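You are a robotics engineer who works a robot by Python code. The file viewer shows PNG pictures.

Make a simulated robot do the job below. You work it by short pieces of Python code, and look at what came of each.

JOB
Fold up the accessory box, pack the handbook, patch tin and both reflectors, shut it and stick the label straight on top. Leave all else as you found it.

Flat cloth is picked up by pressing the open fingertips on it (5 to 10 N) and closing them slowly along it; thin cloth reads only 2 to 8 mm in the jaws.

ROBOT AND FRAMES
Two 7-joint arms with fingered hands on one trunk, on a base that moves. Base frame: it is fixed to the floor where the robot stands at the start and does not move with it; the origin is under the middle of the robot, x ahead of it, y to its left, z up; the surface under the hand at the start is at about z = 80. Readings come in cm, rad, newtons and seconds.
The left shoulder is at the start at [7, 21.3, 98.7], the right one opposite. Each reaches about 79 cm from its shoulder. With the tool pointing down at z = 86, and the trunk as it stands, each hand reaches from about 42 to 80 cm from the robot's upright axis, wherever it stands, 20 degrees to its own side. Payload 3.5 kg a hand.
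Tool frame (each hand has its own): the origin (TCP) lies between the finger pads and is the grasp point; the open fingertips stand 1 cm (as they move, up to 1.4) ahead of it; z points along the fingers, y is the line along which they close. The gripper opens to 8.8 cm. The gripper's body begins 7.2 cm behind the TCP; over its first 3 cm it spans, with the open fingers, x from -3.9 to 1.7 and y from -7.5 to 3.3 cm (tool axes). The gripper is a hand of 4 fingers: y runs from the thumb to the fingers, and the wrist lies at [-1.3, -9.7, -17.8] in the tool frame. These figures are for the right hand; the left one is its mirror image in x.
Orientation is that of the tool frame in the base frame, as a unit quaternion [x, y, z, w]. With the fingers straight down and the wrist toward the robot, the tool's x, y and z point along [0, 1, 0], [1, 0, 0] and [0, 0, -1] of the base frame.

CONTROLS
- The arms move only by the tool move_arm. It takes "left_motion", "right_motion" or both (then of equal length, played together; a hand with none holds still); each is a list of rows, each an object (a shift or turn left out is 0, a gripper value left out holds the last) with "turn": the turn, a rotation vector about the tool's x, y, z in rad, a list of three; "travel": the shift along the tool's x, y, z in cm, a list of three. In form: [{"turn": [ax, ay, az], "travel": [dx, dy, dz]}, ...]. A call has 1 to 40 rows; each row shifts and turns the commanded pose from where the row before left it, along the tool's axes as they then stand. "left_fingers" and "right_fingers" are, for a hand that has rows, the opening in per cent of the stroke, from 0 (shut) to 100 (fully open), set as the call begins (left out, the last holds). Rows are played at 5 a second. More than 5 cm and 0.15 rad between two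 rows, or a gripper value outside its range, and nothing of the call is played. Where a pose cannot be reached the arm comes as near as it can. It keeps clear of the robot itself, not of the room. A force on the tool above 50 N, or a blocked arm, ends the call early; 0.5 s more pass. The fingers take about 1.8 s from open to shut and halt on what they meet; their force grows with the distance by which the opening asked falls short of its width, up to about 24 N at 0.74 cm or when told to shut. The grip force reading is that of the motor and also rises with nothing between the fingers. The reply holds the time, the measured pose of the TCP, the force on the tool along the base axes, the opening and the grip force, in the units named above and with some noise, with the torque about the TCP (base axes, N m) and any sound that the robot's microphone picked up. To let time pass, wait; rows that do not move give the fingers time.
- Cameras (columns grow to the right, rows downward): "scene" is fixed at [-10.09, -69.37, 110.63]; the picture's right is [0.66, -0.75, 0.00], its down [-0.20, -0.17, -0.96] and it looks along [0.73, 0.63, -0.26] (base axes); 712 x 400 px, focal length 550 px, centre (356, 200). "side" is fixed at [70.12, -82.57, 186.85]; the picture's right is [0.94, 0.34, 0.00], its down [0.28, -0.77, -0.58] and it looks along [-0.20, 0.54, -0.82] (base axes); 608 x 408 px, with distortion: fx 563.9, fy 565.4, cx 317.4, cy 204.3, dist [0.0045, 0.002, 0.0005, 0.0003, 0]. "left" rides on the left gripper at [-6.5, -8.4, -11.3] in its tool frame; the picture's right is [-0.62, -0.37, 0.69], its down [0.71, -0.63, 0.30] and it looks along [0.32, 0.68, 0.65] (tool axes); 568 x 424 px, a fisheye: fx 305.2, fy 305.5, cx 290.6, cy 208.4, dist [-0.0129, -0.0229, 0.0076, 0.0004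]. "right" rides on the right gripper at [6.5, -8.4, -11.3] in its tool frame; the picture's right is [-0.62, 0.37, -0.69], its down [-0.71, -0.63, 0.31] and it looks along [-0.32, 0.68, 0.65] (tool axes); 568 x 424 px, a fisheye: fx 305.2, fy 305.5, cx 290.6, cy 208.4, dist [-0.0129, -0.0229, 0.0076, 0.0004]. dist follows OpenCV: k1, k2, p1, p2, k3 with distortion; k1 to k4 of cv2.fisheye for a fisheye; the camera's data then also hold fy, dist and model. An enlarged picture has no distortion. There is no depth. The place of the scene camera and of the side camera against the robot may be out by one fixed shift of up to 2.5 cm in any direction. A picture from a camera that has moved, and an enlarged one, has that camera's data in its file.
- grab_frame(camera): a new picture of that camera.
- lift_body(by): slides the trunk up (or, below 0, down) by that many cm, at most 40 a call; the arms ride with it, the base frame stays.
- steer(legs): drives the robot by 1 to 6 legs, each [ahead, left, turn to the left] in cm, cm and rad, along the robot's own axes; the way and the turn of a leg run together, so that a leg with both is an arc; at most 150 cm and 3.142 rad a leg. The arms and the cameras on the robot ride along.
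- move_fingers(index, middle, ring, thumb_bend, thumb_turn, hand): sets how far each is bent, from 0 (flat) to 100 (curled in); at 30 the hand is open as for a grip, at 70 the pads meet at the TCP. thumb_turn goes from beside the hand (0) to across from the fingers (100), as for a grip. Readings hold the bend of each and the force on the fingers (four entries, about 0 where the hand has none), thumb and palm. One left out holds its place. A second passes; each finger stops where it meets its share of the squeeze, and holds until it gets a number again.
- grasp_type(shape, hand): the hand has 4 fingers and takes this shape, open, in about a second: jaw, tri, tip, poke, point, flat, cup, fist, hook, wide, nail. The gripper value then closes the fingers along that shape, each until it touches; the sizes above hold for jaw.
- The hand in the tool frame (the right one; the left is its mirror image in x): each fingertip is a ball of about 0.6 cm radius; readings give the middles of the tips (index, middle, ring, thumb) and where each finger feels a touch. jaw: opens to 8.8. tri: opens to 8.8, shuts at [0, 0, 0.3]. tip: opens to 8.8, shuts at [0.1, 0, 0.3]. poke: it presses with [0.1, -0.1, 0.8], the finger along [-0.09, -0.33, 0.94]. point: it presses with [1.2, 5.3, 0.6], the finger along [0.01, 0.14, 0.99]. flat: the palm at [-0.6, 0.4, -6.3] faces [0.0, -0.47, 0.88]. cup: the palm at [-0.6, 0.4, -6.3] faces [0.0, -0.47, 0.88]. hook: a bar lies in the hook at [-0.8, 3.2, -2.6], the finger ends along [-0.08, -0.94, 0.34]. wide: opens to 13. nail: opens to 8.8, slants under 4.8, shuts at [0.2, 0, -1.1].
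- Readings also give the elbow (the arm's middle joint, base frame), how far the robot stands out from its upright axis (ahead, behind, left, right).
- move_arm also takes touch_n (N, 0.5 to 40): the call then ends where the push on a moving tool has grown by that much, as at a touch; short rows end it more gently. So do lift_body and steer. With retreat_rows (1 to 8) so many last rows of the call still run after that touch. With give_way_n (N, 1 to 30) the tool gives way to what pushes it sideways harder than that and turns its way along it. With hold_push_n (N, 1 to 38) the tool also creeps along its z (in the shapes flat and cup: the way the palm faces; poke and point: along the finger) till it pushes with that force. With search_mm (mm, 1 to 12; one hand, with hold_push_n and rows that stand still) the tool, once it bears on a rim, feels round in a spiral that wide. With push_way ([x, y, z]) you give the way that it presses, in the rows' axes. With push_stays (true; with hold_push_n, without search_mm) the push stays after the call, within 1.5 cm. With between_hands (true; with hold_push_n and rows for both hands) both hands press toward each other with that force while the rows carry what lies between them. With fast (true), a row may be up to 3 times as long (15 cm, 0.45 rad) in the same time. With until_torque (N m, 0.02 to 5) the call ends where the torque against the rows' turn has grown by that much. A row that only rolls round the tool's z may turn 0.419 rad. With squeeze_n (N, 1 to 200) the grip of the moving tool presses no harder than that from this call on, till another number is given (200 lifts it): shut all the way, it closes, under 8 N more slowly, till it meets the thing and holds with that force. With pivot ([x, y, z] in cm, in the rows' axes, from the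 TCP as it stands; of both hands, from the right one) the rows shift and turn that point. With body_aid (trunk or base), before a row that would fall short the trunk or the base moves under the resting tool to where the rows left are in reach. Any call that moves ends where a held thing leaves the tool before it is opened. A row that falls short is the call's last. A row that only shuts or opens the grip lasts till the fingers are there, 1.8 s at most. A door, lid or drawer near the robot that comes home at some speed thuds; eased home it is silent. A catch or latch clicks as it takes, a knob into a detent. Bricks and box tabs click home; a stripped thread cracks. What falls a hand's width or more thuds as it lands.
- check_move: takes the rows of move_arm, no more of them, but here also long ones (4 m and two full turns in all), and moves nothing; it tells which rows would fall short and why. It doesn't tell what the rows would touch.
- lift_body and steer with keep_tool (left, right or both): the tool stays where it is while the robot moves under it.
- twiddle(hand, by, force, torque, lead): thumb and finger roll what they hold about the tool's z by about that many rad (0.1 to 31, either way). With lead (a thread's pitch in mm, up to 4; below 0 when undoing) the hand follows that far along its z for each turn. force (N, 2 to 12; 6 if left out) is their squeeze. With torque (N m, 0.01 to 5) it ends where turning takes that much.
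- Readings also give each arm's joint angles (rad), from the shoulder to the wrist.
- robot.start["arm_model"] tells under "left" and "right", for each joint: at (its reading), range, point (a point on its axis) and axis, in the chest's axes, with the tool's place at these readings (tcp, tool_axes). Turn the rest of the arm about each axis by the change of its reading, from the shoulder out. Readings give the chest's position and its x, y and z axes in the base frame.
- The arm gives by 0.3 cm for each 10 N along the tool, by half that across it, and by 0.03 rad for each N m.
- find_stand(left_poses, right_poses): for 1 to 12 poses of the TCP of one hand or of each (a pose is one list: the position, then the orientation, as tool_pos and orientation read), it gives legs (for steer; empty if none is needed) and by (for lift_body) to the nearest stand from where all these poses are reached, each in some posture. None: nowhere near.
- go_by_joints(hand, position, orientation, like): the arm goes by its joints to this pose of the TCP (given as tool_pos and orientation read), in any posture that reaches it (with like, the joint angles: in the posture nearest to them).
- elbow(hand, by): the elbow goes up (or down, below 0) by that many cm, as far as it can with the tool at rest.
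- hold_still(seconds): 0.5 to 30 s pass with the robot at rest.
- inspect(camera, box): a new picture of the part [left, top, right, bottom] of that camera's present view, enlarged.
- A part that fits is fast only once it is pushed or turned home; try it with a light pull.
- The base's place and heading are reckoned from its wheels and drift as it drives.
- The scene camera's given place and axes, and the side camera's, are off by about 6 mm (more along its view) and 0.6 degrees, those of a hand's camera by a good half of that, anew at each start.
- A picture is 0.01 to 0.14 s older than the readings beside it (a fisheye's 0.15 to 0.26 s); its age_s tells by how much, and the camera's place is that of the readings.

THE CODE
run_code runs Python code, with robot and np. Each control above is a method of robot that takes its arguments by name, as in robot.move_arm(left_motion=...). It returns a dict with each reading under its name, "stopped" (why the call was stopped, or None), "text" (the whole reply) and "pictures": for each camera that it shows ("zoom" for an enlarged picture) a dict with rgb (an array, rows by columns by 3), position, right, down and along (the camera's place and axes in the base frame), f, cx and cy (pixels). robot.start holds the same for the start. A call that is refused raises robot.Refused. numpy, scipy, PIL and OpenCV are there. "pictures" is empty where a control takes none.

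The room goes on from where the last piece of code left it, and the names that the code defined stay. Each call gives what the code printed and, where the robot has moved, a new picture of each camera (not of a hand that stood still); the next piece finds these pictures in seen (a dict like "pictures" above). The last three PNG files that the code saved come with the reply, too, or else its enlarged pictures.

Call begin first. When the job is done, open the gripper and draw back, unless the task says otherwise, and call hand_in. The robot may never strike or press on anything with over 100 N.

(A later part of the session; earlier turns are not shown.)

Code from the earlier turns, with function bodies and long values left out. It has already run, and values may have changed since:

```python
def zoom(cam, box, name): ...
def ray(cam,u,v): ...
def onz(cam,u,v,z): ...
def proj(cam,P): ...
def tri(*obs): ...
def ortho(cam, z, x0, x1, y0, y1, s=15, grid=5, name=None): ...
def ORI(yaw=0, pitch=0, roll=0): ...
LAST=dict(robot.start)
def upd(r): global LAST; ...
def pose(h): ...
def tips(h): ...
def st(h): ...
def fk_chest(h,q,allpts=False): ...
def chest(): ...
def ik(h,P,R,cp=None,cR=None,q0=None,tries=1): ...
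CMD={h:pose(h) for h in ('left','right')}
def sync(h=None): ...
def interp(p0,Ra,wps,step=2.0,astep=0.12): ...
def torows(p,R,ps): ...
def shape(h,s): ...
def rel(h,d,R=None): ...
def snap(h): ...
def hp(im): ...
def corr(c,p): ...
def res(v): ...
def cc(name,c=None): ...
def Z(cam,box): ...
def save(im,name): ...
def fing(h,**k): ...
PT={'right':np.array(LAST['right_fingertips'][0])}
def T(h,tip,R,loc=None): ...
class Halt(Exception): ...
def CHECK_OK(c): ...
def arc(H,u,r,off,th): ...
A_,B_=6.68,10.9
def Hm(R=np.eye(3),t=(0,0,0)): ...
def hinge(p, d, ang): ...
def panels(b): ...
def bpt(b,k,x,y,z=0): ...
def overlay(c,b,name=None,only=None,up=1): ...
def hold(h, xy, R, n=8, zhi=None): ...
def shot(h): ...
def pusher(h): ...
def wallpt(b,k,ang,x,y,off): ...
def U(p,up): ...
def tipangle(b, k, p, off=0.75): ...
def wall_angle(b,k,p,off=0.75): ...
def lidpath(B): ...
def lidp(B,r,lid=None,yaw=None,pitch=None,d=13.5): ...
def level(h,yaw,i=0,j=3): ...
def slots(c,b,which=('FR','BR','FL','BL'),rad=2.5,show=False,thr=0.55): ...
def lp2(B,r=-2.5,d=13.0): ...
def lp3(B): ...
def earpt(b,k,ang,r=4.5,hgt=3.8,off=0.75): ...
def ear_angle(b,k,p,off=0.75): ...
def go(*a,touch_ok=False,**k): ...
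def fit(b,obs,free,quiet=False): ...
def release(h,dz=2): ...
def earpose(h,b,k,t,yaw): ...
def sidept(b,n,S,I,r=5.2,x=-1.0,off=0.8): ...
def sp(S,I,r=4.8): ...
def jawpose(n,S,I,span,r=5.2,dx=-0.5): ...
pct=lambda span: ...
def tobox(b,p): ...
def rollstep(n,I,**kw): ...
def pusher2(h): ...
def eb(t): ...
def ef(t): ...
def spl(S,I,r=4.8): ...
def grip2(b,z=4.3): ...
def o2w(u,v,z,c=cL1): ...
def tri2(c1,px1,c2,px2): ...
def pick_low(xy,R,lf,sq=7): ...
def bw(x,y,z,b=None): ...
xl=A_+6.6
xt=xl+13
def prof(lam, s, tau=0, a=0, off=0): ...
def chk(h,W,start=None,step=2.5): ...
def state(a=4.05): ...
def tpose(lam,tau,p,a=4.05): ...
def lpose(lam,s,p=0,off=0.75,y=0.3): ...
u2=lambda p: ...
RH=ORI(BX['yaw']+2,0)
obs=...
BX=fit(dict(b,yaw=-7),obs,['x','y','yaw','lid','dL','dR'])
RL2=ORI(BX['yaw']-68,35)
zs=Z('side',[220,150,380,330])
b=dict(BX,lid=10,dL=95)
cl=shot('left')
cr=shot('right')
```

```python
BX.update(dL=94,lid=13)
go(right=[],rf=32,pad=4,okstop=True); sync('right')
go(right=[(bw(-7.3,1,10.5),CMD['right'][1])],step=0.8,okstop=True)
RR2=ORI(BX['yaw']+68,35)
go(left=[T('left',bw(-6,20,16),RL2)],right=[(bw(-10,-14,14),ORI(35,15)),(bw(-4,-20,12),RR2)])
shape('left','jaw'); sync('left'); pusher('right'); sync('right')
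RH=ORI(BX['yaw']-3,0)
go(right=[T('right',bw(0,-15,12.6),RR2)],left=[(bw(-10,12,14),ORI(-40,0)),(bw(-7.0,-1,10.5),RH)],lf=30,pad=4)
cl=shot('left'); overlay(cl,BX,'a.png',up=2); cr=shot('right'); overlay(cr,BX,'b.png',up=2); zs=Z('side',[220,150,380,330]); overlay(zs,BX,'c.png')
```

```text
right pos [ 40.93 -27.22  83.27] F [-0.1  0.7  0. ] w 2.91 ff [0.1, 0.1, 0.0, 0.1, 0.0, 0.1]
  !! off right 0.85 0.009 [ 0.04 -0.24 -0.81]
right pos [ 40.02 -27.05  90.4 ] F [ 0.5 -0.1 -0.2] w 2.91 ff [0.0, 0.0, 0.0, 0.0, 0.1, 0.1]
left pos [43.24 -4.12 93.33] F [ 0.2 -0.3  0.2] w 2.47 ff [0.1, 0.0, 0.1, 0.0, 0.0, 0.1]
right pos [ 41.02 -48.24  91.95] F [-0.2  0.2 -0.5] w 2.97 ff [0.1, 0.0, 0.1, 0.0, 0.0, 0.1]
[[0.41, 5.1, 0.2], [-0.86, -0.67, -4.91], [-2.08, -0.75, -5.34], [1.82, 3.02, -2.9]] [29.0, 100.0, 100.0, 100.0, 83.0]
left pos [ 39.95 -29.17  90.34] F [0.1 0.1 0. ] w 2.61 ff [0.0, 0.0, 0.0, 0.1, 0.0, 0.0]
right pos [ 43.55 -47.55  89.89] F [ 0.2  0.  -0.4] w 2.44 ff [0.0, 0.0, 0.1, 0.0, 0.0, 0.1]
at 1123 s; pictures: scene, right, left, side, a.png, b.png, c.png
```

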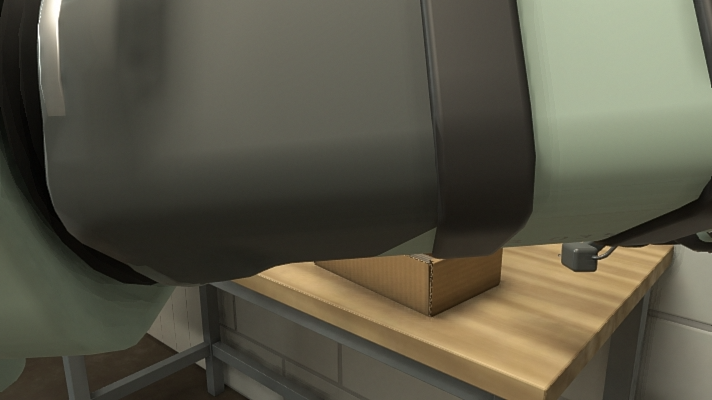

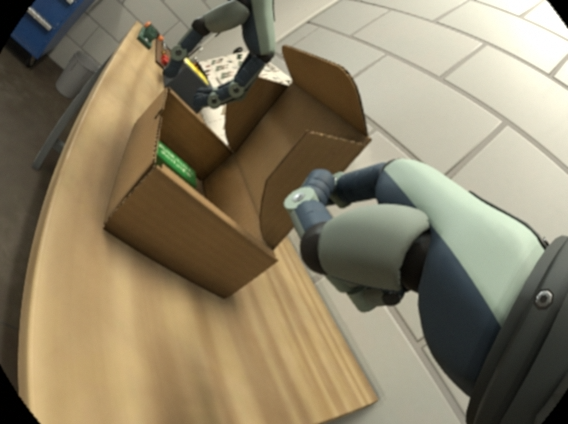

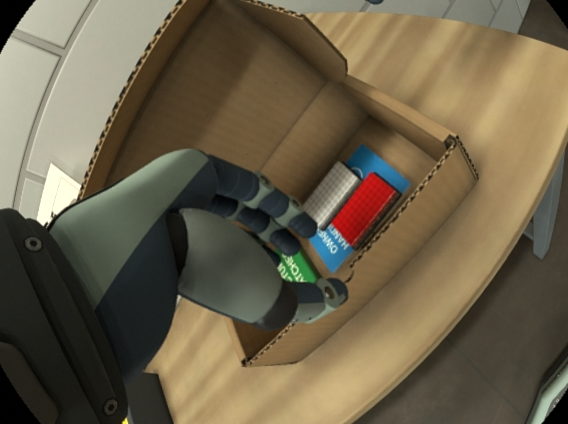

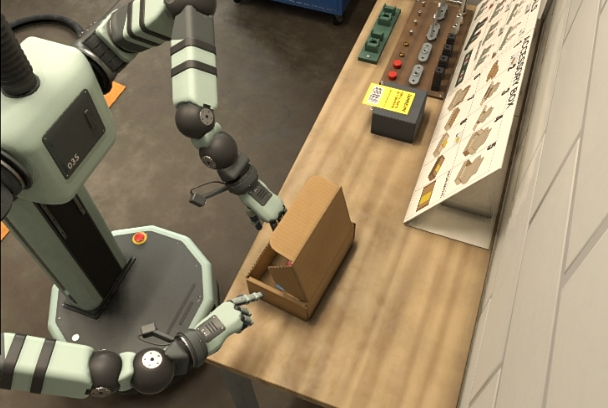

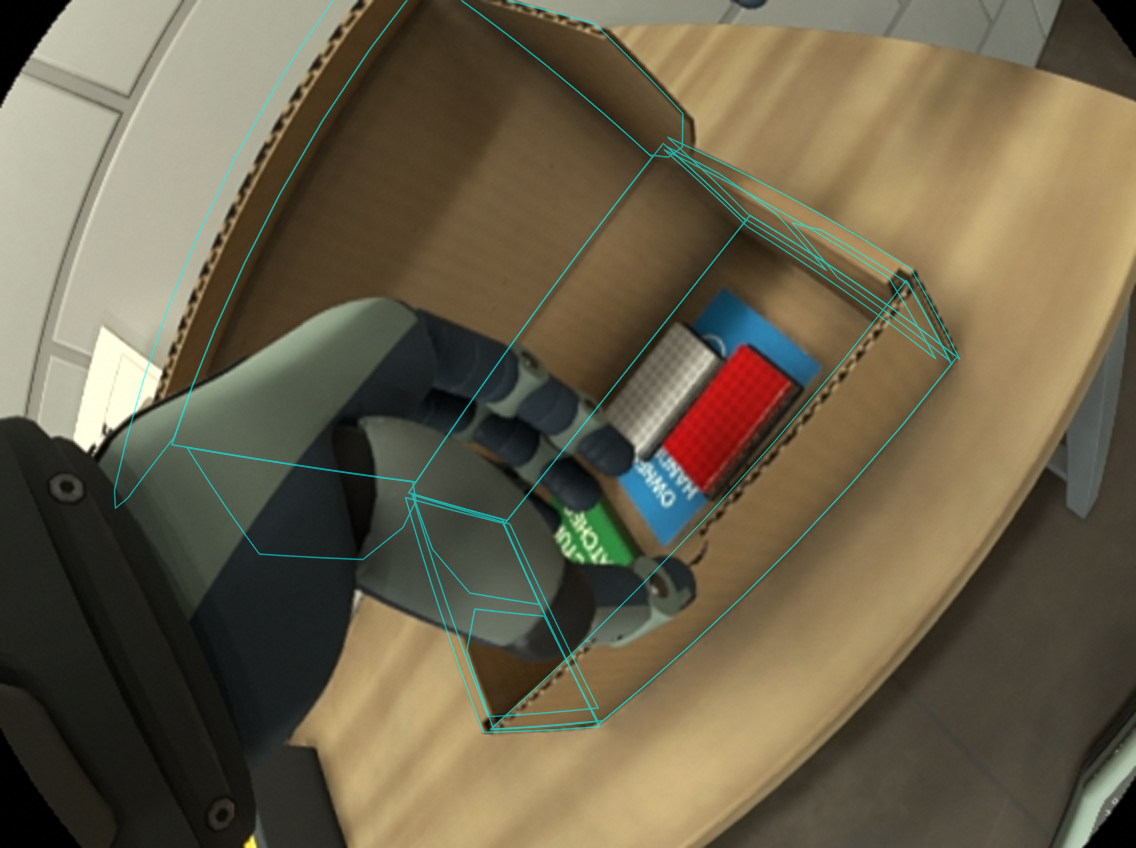

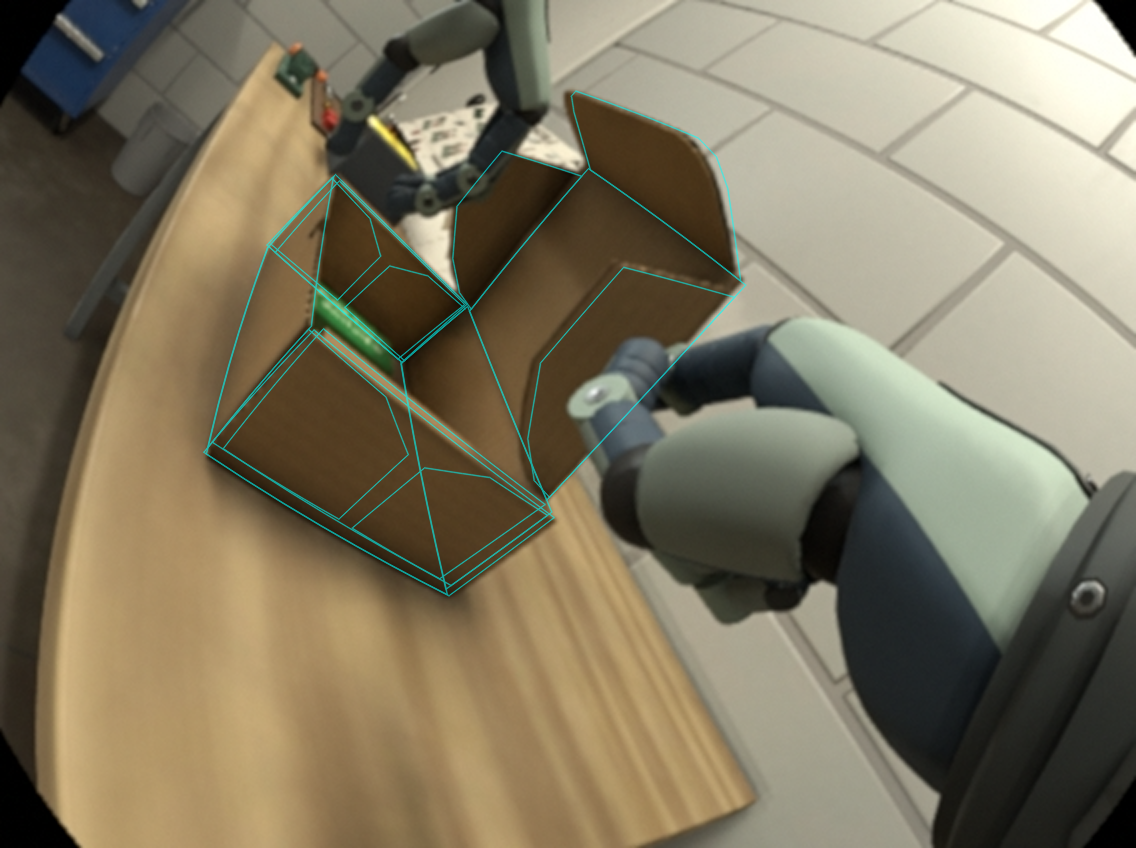

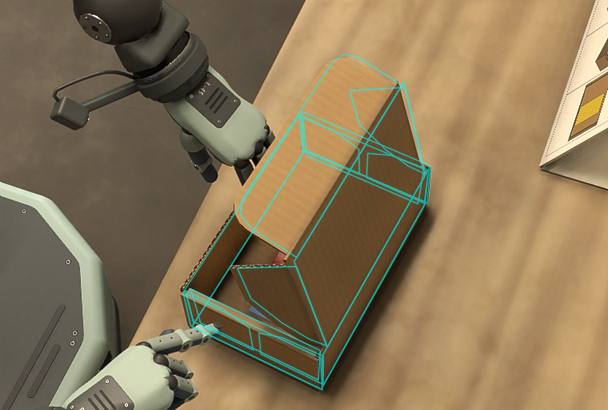

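```python
go(left=[(bw(-6.85,-1,8),RH)],step=1.5,quiet=True)
go(left=[(bw(-6.85,-1,4.3),RH)],step=0.5,touch_n=2)
go(left=[],lf=0,pad=6,squeeze_n=14)
for i in range(2): go(left=[],pad=6,hold_push_n=12,push_stays=True)
cr=shot('right'); overlay(cr,BX,'b.png',up=2); zs=Z('side',[220,150,380,330]); overlay(zs,BX,'c.png')
```

```text
left pos [ 40.13 -29.06  84.39] F [ 0.4 -0.6  0. ] w 2.61 ff [0.0, 0.0, 0.0, 0.0, 0.0, 0.0]
left pos [ 39.98 -28.99  84.37] F [ 0.  -0.5  0. ] w 0.0 ff [6.7, 4.2, 2.1, 0.0, 12.4, 0.0]
left pos [ 40.04 -29.08  84.25] F [ 0.  -0.2 11. ] w 0.0 ff [8.2, 4.6, 2.2, 0.0, 15.2, 0.0]
left pos [ 40.04 -29.1   84.24] F [-1.2  0.7 11.3] w 0.0 ff [8.3, 4.4, 1.9, 0.1, 15.0, 0.0]
at 1132 s; pictures: scene, left, side, b.png, c.png
```

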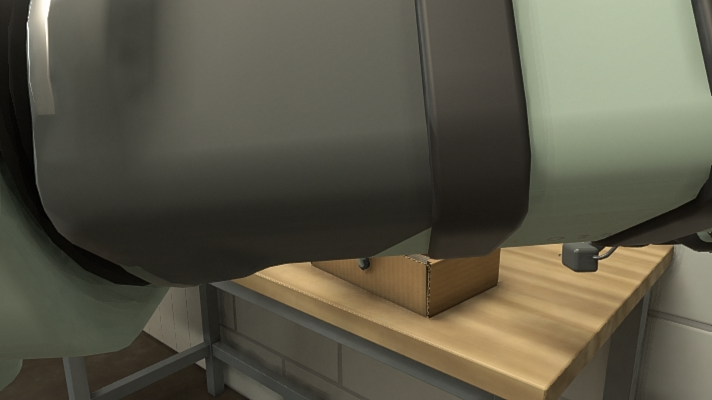

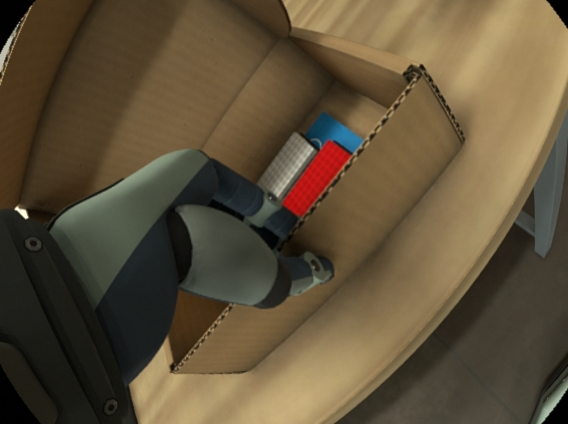

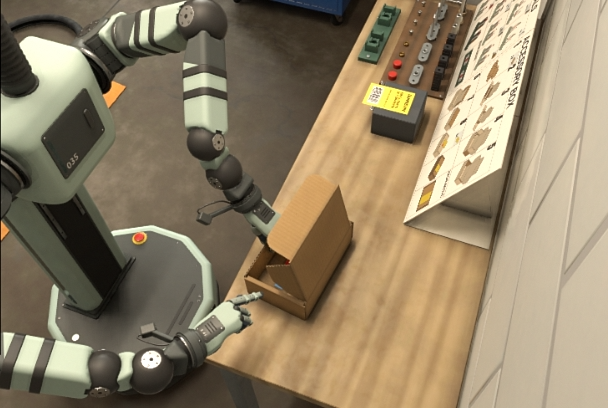

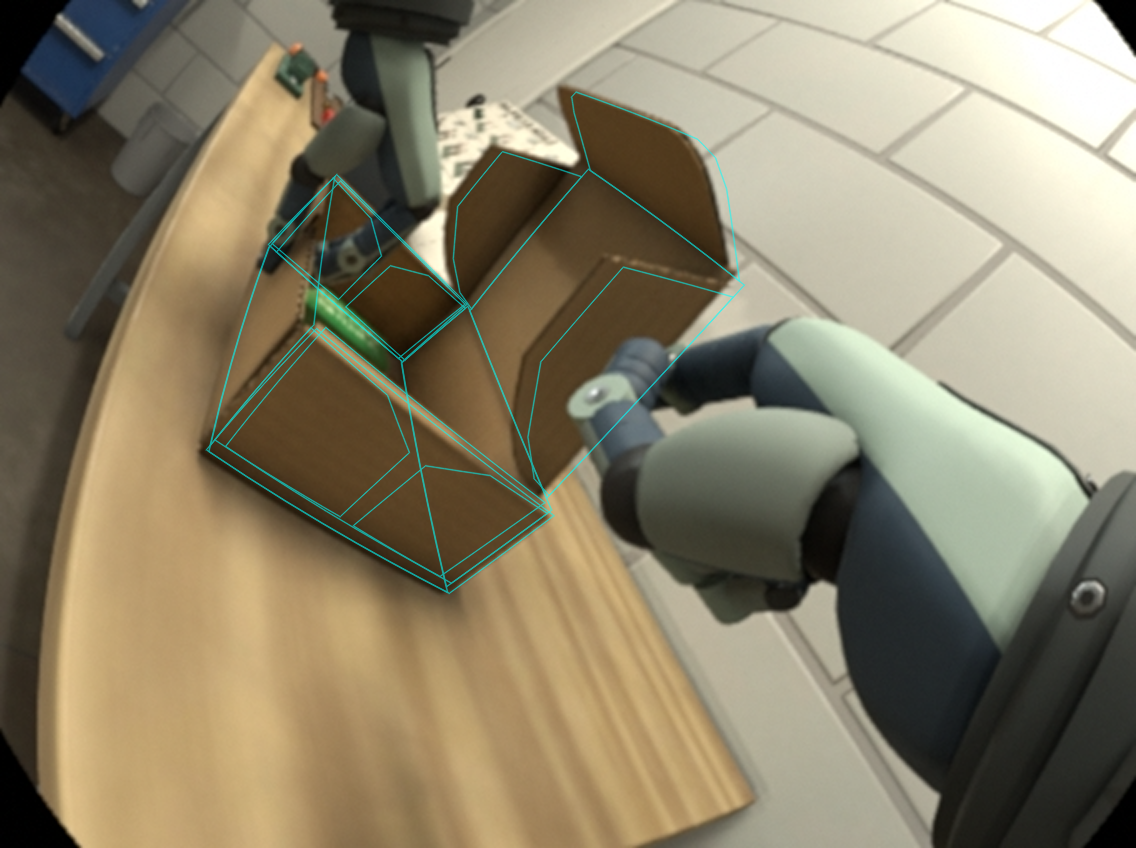

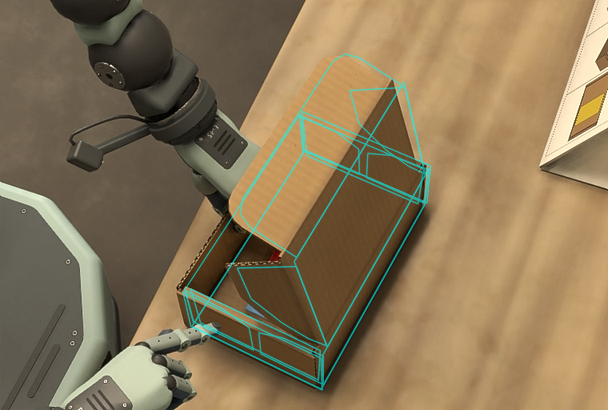

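```python
BX.update(x=46.9,y=-28.8,lid=14)
PT['right']=np.array(LAST['right_fingertips'][0])
go(right=[T('right',bw(1.0,-12.5,12.6),RR2)],step=0.8,pad=2); print(tobox(BX,tips('right')[0]))
go(right=[T('right',bw(1.3,-10.3,12.7),RR2),T('right',bw(2.0,-8.9,13.0),RR2),T('right',bw(2.9,-7.7,13.3),RR2)],step=0.35); print(tobox(BX,tips('right')[0]))
cl=shot('left'); overlay(cl,dict(BX,lid=7,dR=132),'a.png',up=2)
go(right=[T('right',bw(1.8,-9.3,13.0),RR2),T('right',bw(0,-15,12.6),RR2)],step=0.6,pad=4)
b=dict(BX,lid=13,dR=94)
cl=shot('left'); overlay(cl,b,'b.png',up=2); zs=Z('side',[220,150,380,330]); overlay(zs,b,'c.png')
```

```text
right pos [ 44.59 -45.14  90.02] F [ 1.3 -0.1 -0.1] w 2.46 ff [0.1, 0.0, 0.0, 0.0, 0.0, 0.0]
[  0.77 -12.42  12.64]
right pos [ 47.08 -40.83  90.71] F [-1.1 -3.3 -0.3] w 2.61 ff [2.6, 0.0, 0.1, 0.1, 0.1, 0.0]
[ 3.15 -7.79 13.43]
right pos [ 43.34 -47.59  90.03] F [ 0.  -0.5  1.1] w 2.46 ff [0.0, 0.1, 0.1, 0.0, 0.0, 0.1]
at 1141 s; pictures: scene, side, a.png, b.png, c.png
```

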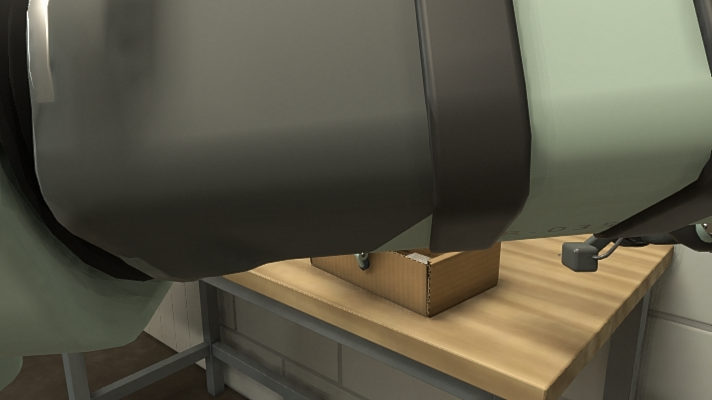

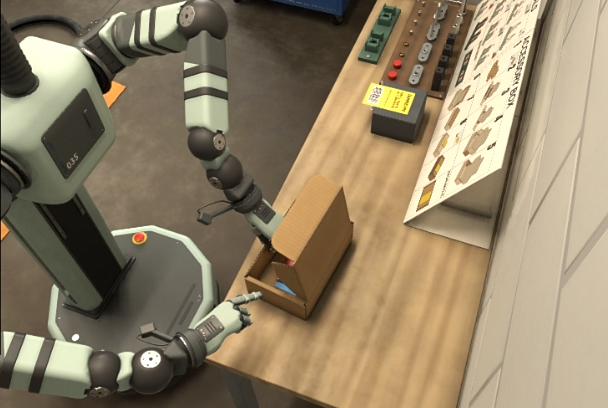

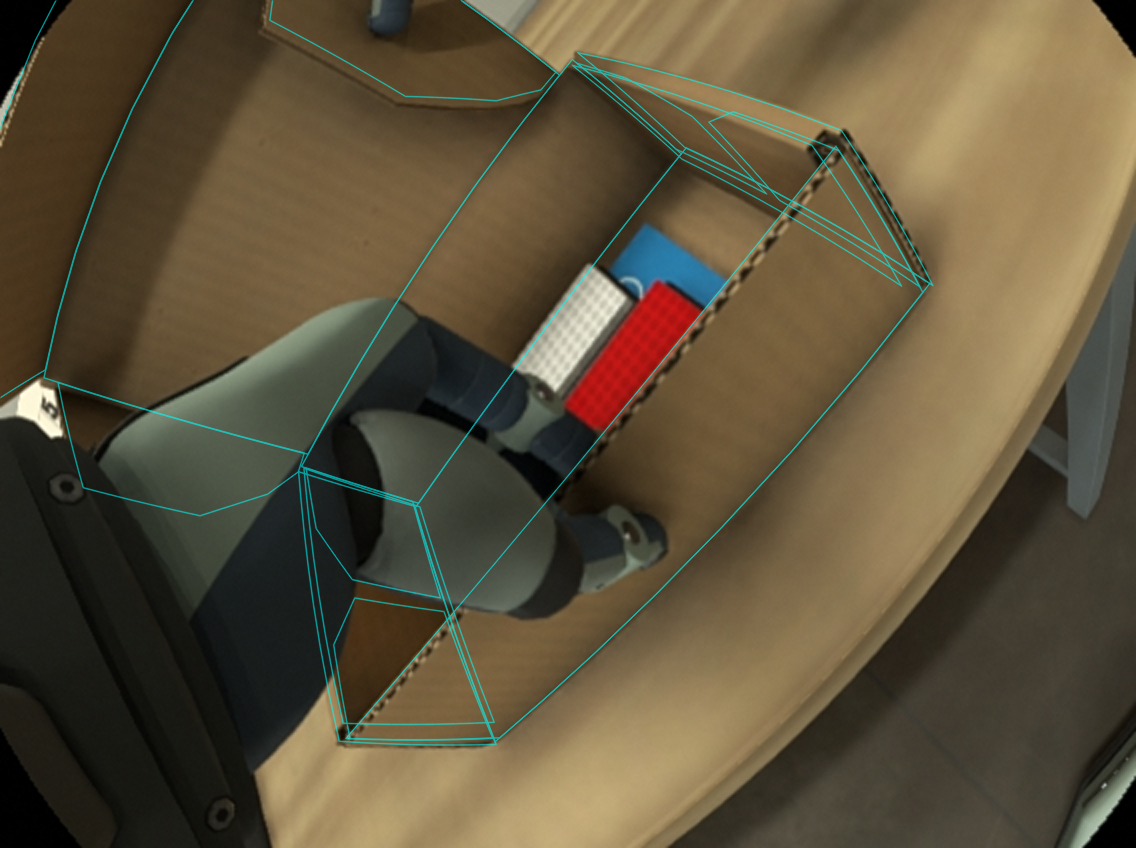

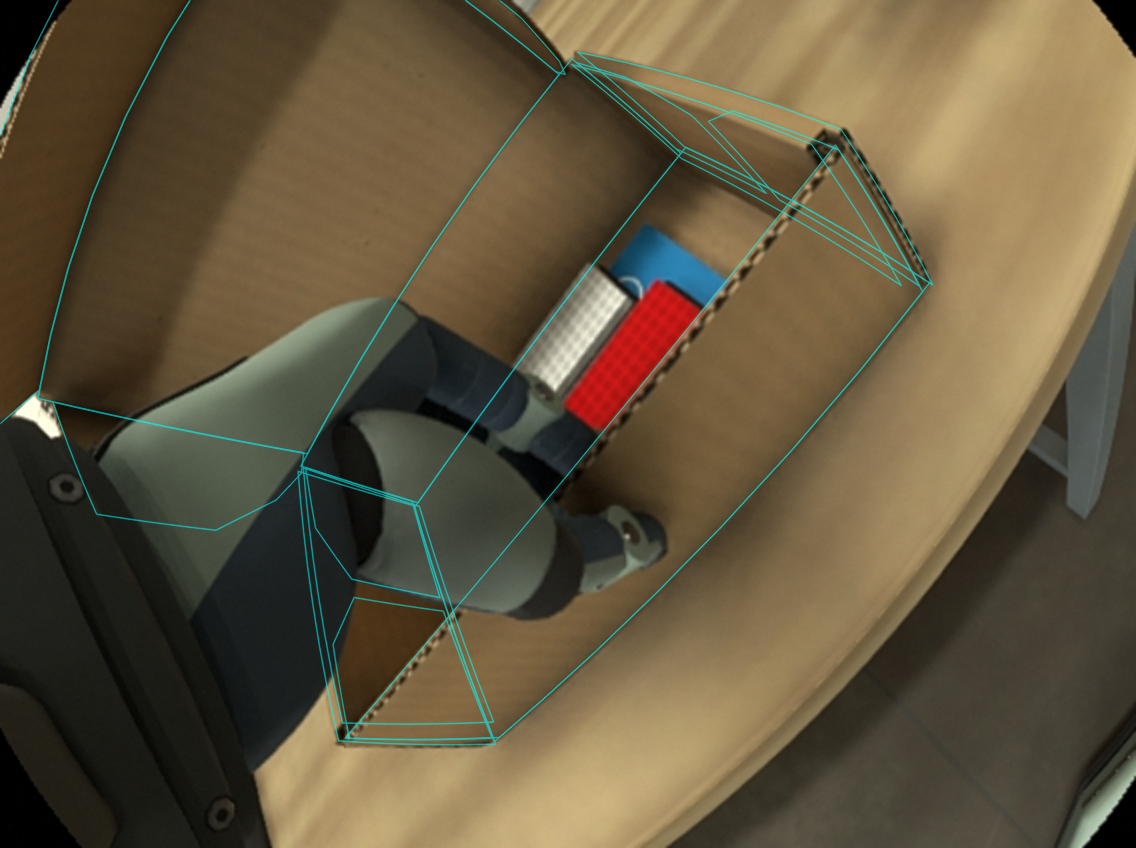

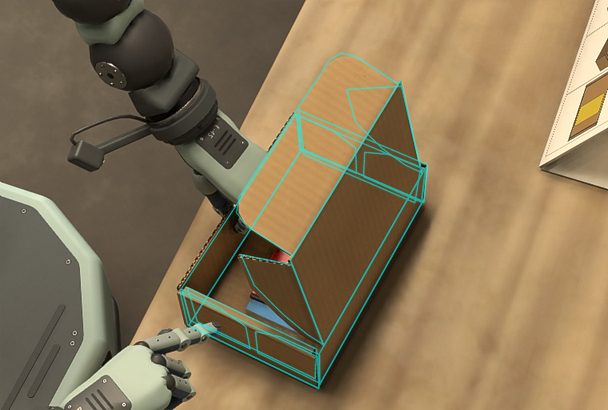

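```python
BX.update(dR=94,lid=13)
go(left=[],lf=32,pad=4,okstop=True); sync('left')
go(left=[(bw(-7.3,-1,10.5),RH)],step=0.8,okstop=True)
go(left=[(bw(-12,12,14),ORI(-45,0)),((38,-6,94),ORI(-85,10))],right=[((34,-46,100),ORI(30,10))])
shape('right','jaw')
r=upd(robot.steer(legs=[[10,0,0]])); upd(robot.hold_still(seconds=0.7)); sync(); print(LAST['robot x, y, heading'],r['stopped'],pose('left')[0],pose('right')[0])
go(right=[((42,-42,106),ORI(20,5)),(bw(0.5,0.3,26),ORI(BX['yaw'],0))],pad=2)
go(right=[],rf=100,pad=4)
cl=shot('left'); overlay(cl,BX,'a.png',up=2); cr=shot('right'); overlay(cr,BX,'b.png',up=2); zs=Z('side',[220,150,380,330]); overlay(zs,BX,'c.png')
print(LAST['left_joint angles'],LAST['right_joint angles'])
```

```text
left pos [ 40.09 -28.95  83.48] F [-0.6  0.   0.1] w 2.75 ff [0.0, 0.0, 0.1, 0.0, 0.0, 0.0]
  !! off left 0.78 0.008 [ 0.05  0.15 -0.76]
left pos [ 39.41 -28.98  90.79] F [0.1 0.8 0.9] w 2.75 ff [0.0, 0.0, 0.1, 0.0, 0.0, 0.0]
left pos [37.9  -6.18 94.14] F [ 0.   0.4 -0.8] w 2.75 ff [0.0, 0.1, 0.0, 0.1, 0.0, 0.0]
right pos [ 33.98 -46.19 100.18] F [-0.3  0.4 -0.3] w 2.46 ff [0.0, 0.0, 0.0, 0.0, 0.0, 0.0]
[-3.26, -28.38, 0.006] None [47.73 -5.95 94.01] [ 43.79 -46.   100.23]
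right pos [ 47.57 -28.65 106.18] F [ 0.1  0.2 -0.9] w 7.99 ff [0.0, 0.0, 0.1, 0.1, 0.1, 0.0]
right pos [ 47.52 -28.67 106.17] F [ 0.9 -0.2  0.4] w 7.99 ff [0.0, 0.0, 0.0, 0.0, 0.0, 0.1]
[2.307, 0.833, 0.621, 1.525, 0.319, -0.995, -1.857] [2.601, 0.01, 1.04, 1.587, 1.117, -0.375, 0.075]
at 1159 s; pictures: scene, right, left, side, a.png, b.png, c.png
```

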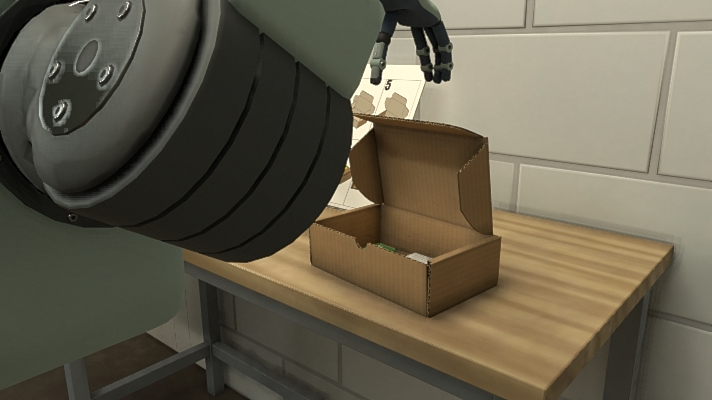

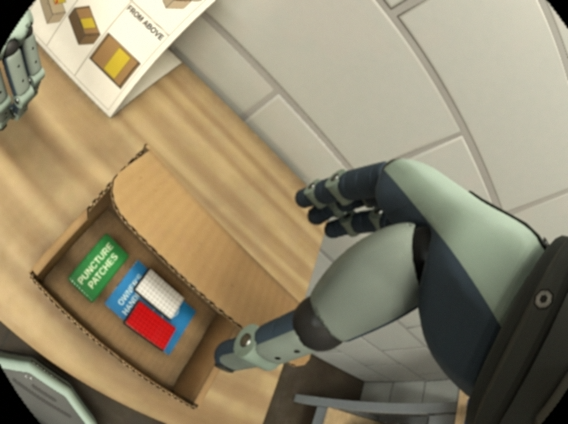

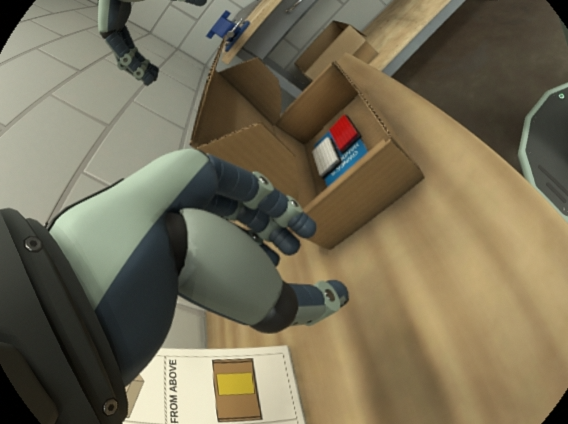

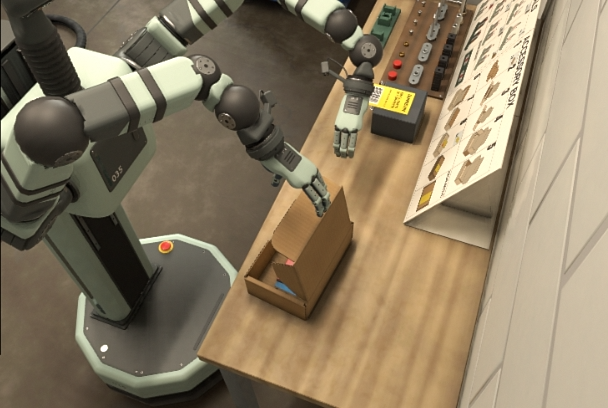

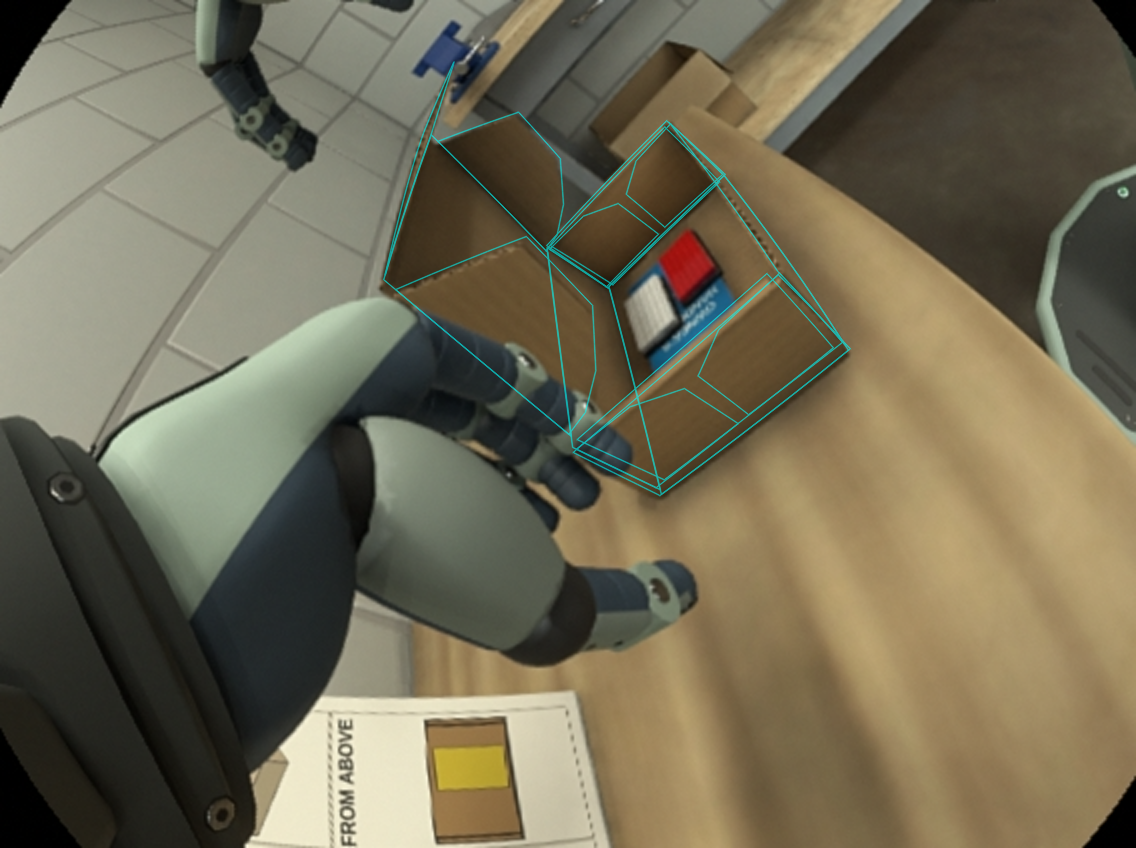

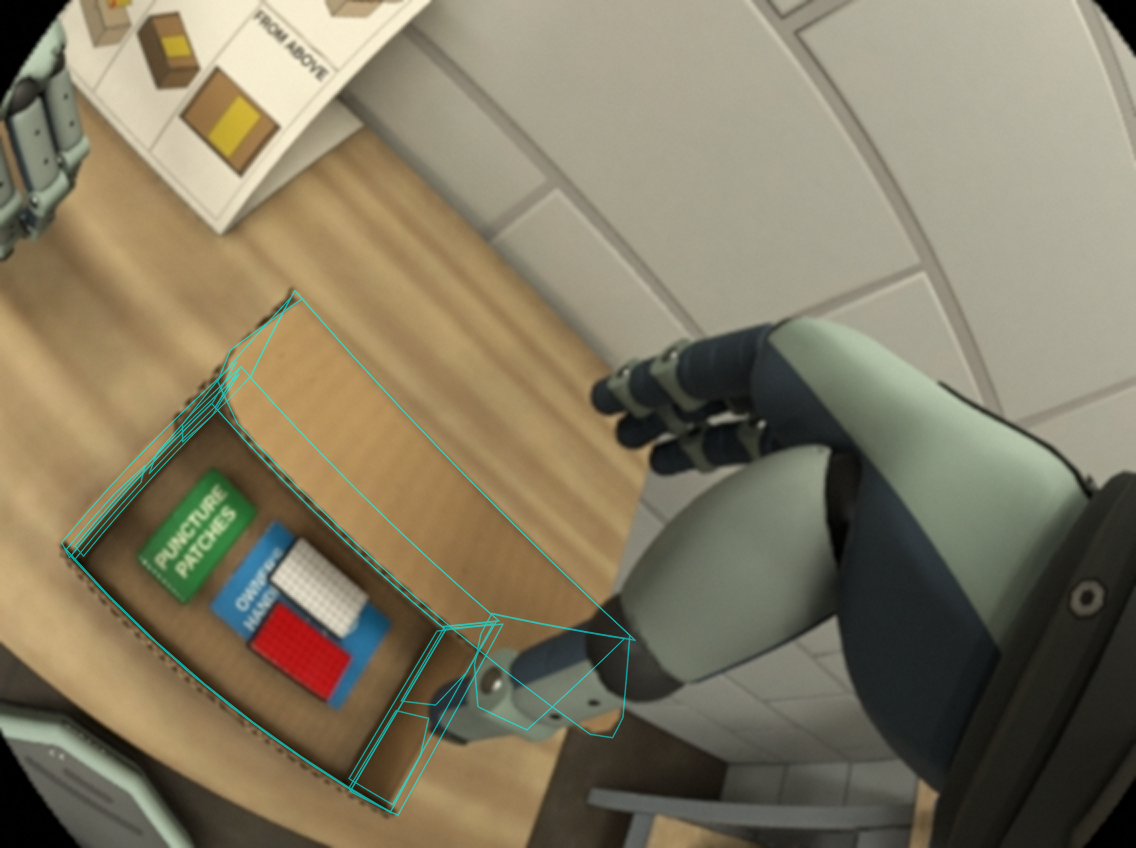

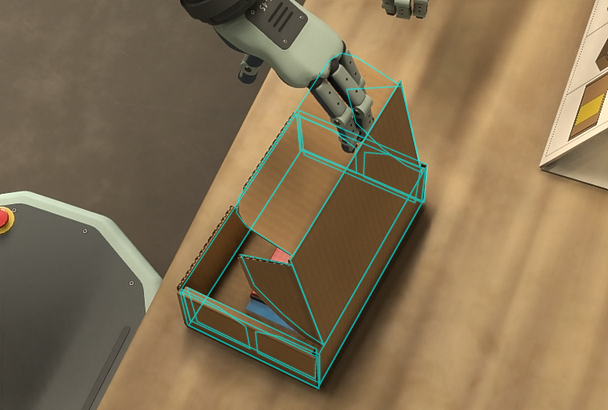

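```python
FT=np.array(LAST['right_fingertips'][:2]).mean(0); FT[0]=0
go(right=[(lpose(12,11.6,off=1.7)[0]+np.array([0,0,5]),ORI(BX['yaw'],0))],step=1.5,quiet=True)
go(right=[lpose(12,11.6,off=1.7)],step=0.5,touch_n=2)
for l,s in ((20,11.45),(26,11.25),(30,11.1),(34,10.95),(38,10.8),(43,10.6),(48,10.4)):
    go(right=[lpose(l,s)],step=0.3,pad=1)
    ff=LAST['right_finger forces']
    if sum(ff[:3])>3.2: print('high at',l); break
b=dict(BX,lid=l+1,T=60,dL=91,dR=94)
cl=shot('left'); overlay(cl,b,'a.png',up=2); zs=Z('side',[220,150,380,330]); overlay(zs,b,'c.png')
```

```text
right pos [ 47.94 -28.71  98.72] F [ 0.   0.  -0.1] w 7.99 ff [0.1, 0.0, 0.0, 0.0, 0.0, 0.0]
right pos [ 45.43 -28.3   97.89] F [1.4 0.1 0. ] w 7.99 ff [0.3, 0.5, 0.1, 0.0, 0.0, 0.0]
right pos [ 44.6  -28.3   97.33] F [ 1.2 -0.4 -0.4] w 7.97 ff [1.3, 0.1, 0.0, 0.1, 0.0, 0.1]
right pos [ 43.92 -28.05  96.93] F [ 0.7 -0.7  0.5] w 7.93 ff [1.0, 0.0, 0.0, 0.1, 0.0, 0.0]
right pos [ 43.39 -28.03  96.46] F [1.4 0.1 0.4] w 7.99 ff [1.6, 0.0, 0.0, 0.0, 0.0, 0.0]
right pos [ 42.72 -28.04  96.11] F [ 0.7 -0.3  2.2] w 8.0 ff [1.8, 0.0, 0.0, 0.0, 0.0, 0.0]
right pos [ 42.14 -28.04  95.31] F [ 1.  -0.5  1.4] w 7.97 ff [2.0, 0.0, 0.1, 0.0, 0.0, 0.1]
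right pos [ 41.47 -27.91  94.47] F [ 0.8 -0.6  2.4] w 7.92 ff [1.9, 0.1, 0.0, 0.0, 0.0, 0.0]
at 1177 s; pictures: scene, right, side, a.png, c.png
```

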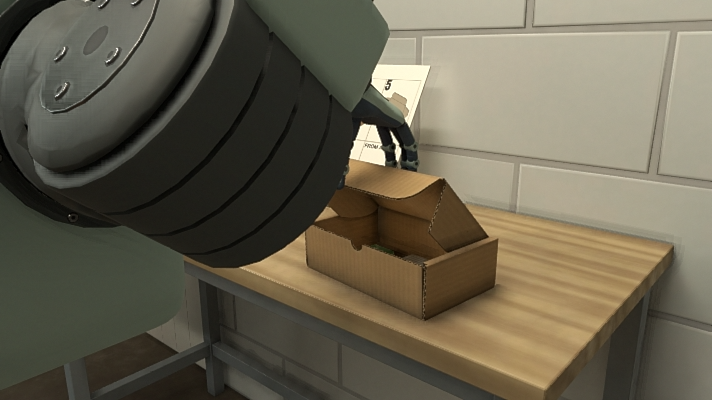

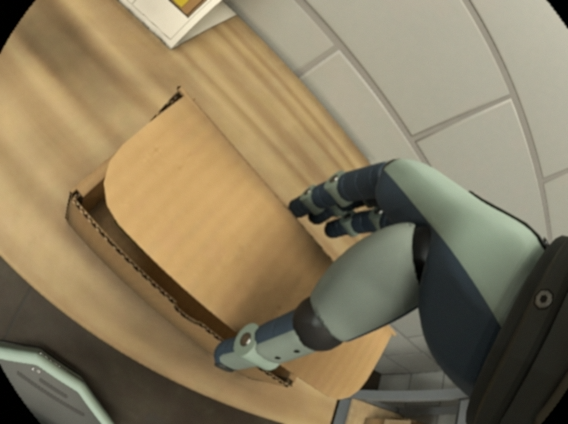

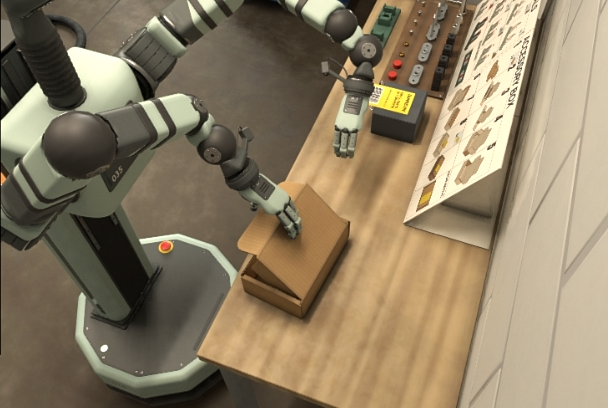

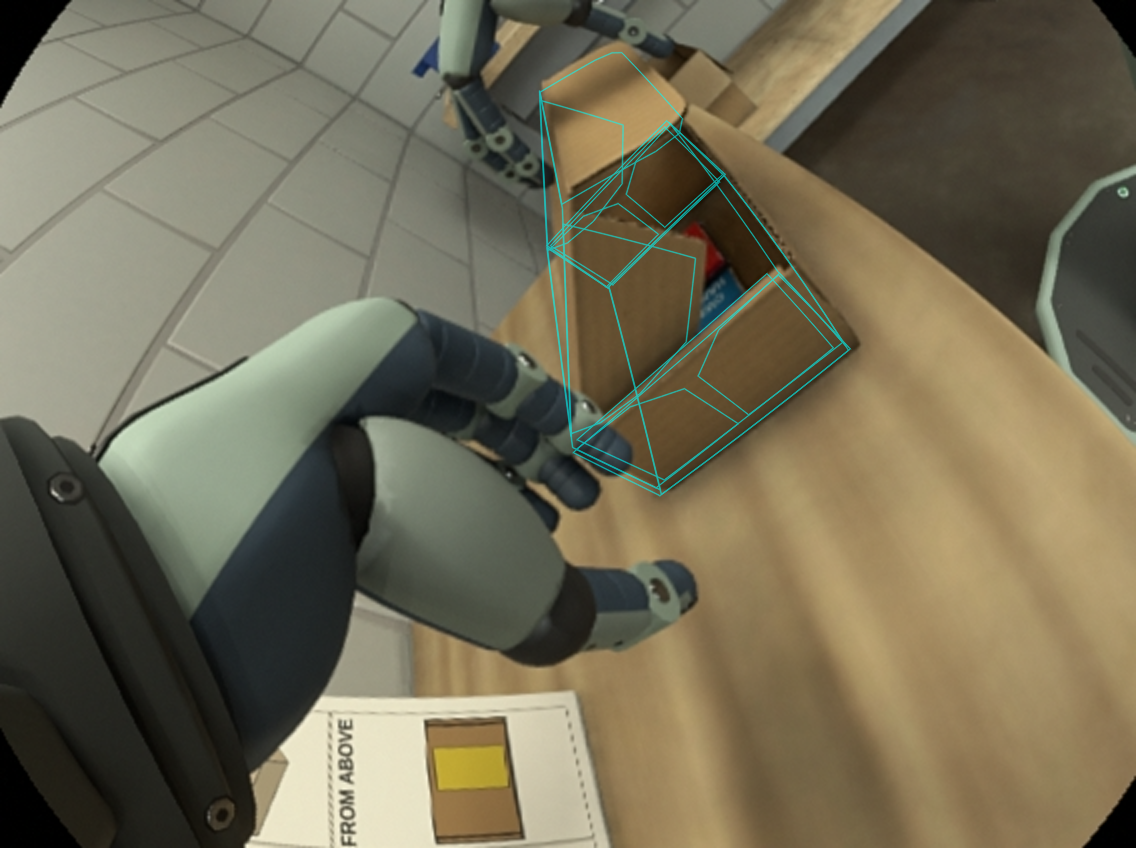

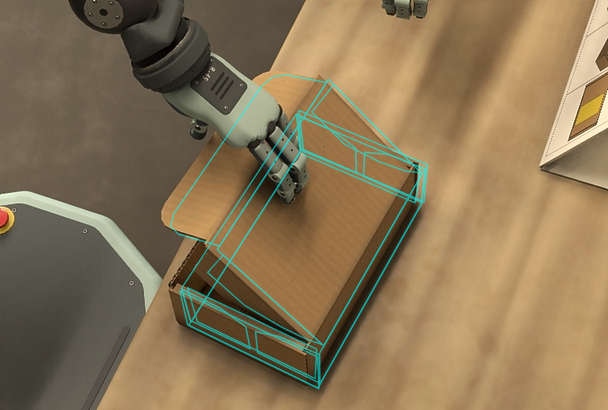

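```python
cr=shot('right')
obs=[(zs,'F',(-A_-6.5,-10.55),(168,287)),(zs,'base',(A_+.1,-B_-.1,-.15),(308,382)),(zs,'SR',(6.8,-17.5),(306,346)),(zs,'SL',(6.8,17.5),(417,162)),(zs,'lid',(xt,-9.75),(206,243)),(zs,'lid',(xt,9.75),(320,76)),
(cl,'base',(-A_,B_+.1,-.15),u2((859,344))),(cl,'dL',(xl+10.3,15.4),u2((706,239))),(cl,'lid',(xt,9.75),u2((569,191))),(cl,'T',(xt+5.3,8.9),u2((687,105))),(cl,'F',(-A_-6.5,10.55),u2((792,264))),
(cr,'F',(-A_-6.5,10.55),(71,194)),(cr,'F',(-A_-6.5,-10.55),(289,385)),(cr,'lid',(xt,9.75),(181,90))]
BX=fit(b,obs,['x','y','yaw','lid','dL','T','F']); overlay(zs,BX,'c.png'); overlay(cr,BX,'b.png',up=2); overlay(cl,BX,'a.png',up=2)
print([tobox(BX,t).round(2) for t in tips('right')])
RS=ORI(BX['yaw']-83,0)
print(chk('left',[(bw(10,14,13),RS),(bw(10,3,8),RS),(bw(8.2,2,4.3),RS)]))
```

```text
{'x': 45.88, 'y': -28.7, 'yaw': -7.23, 'lid': 47.98, 'dL': 92.89, 'T': 55.81, 'F': 89.58} res [ 3.8 -4.  -1.5  2.9 -0.8  5.6  0.3 -1.2  0.6  0.6 -0.  -1.6  2.8 -1.4
 -0.1  0.1  1.5  0.  -3.3  2.3 -0.3 -2.6  2.7  2.1 -2.8 -0.2 -2.8 -1.2]
[array([-0.24,  0.72, 13.91]), array([ 0.49, -0.54, 14.07]), array([ 0.52, -2.07, 14.24]), array([-9.48,  0.2 , 14.17])]
('every row is in reach\nleft fingertips at the last pose, as now bent (base frame): [[53.9, -29.7, 83.9], [55.3, -29.7, 83.9], [56.7, -29.7, 84.3], [54.4, -25.6, 84.2]]', 13)
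at 1181 s; pictures: scene, side, c.png, b.png, a.png
```

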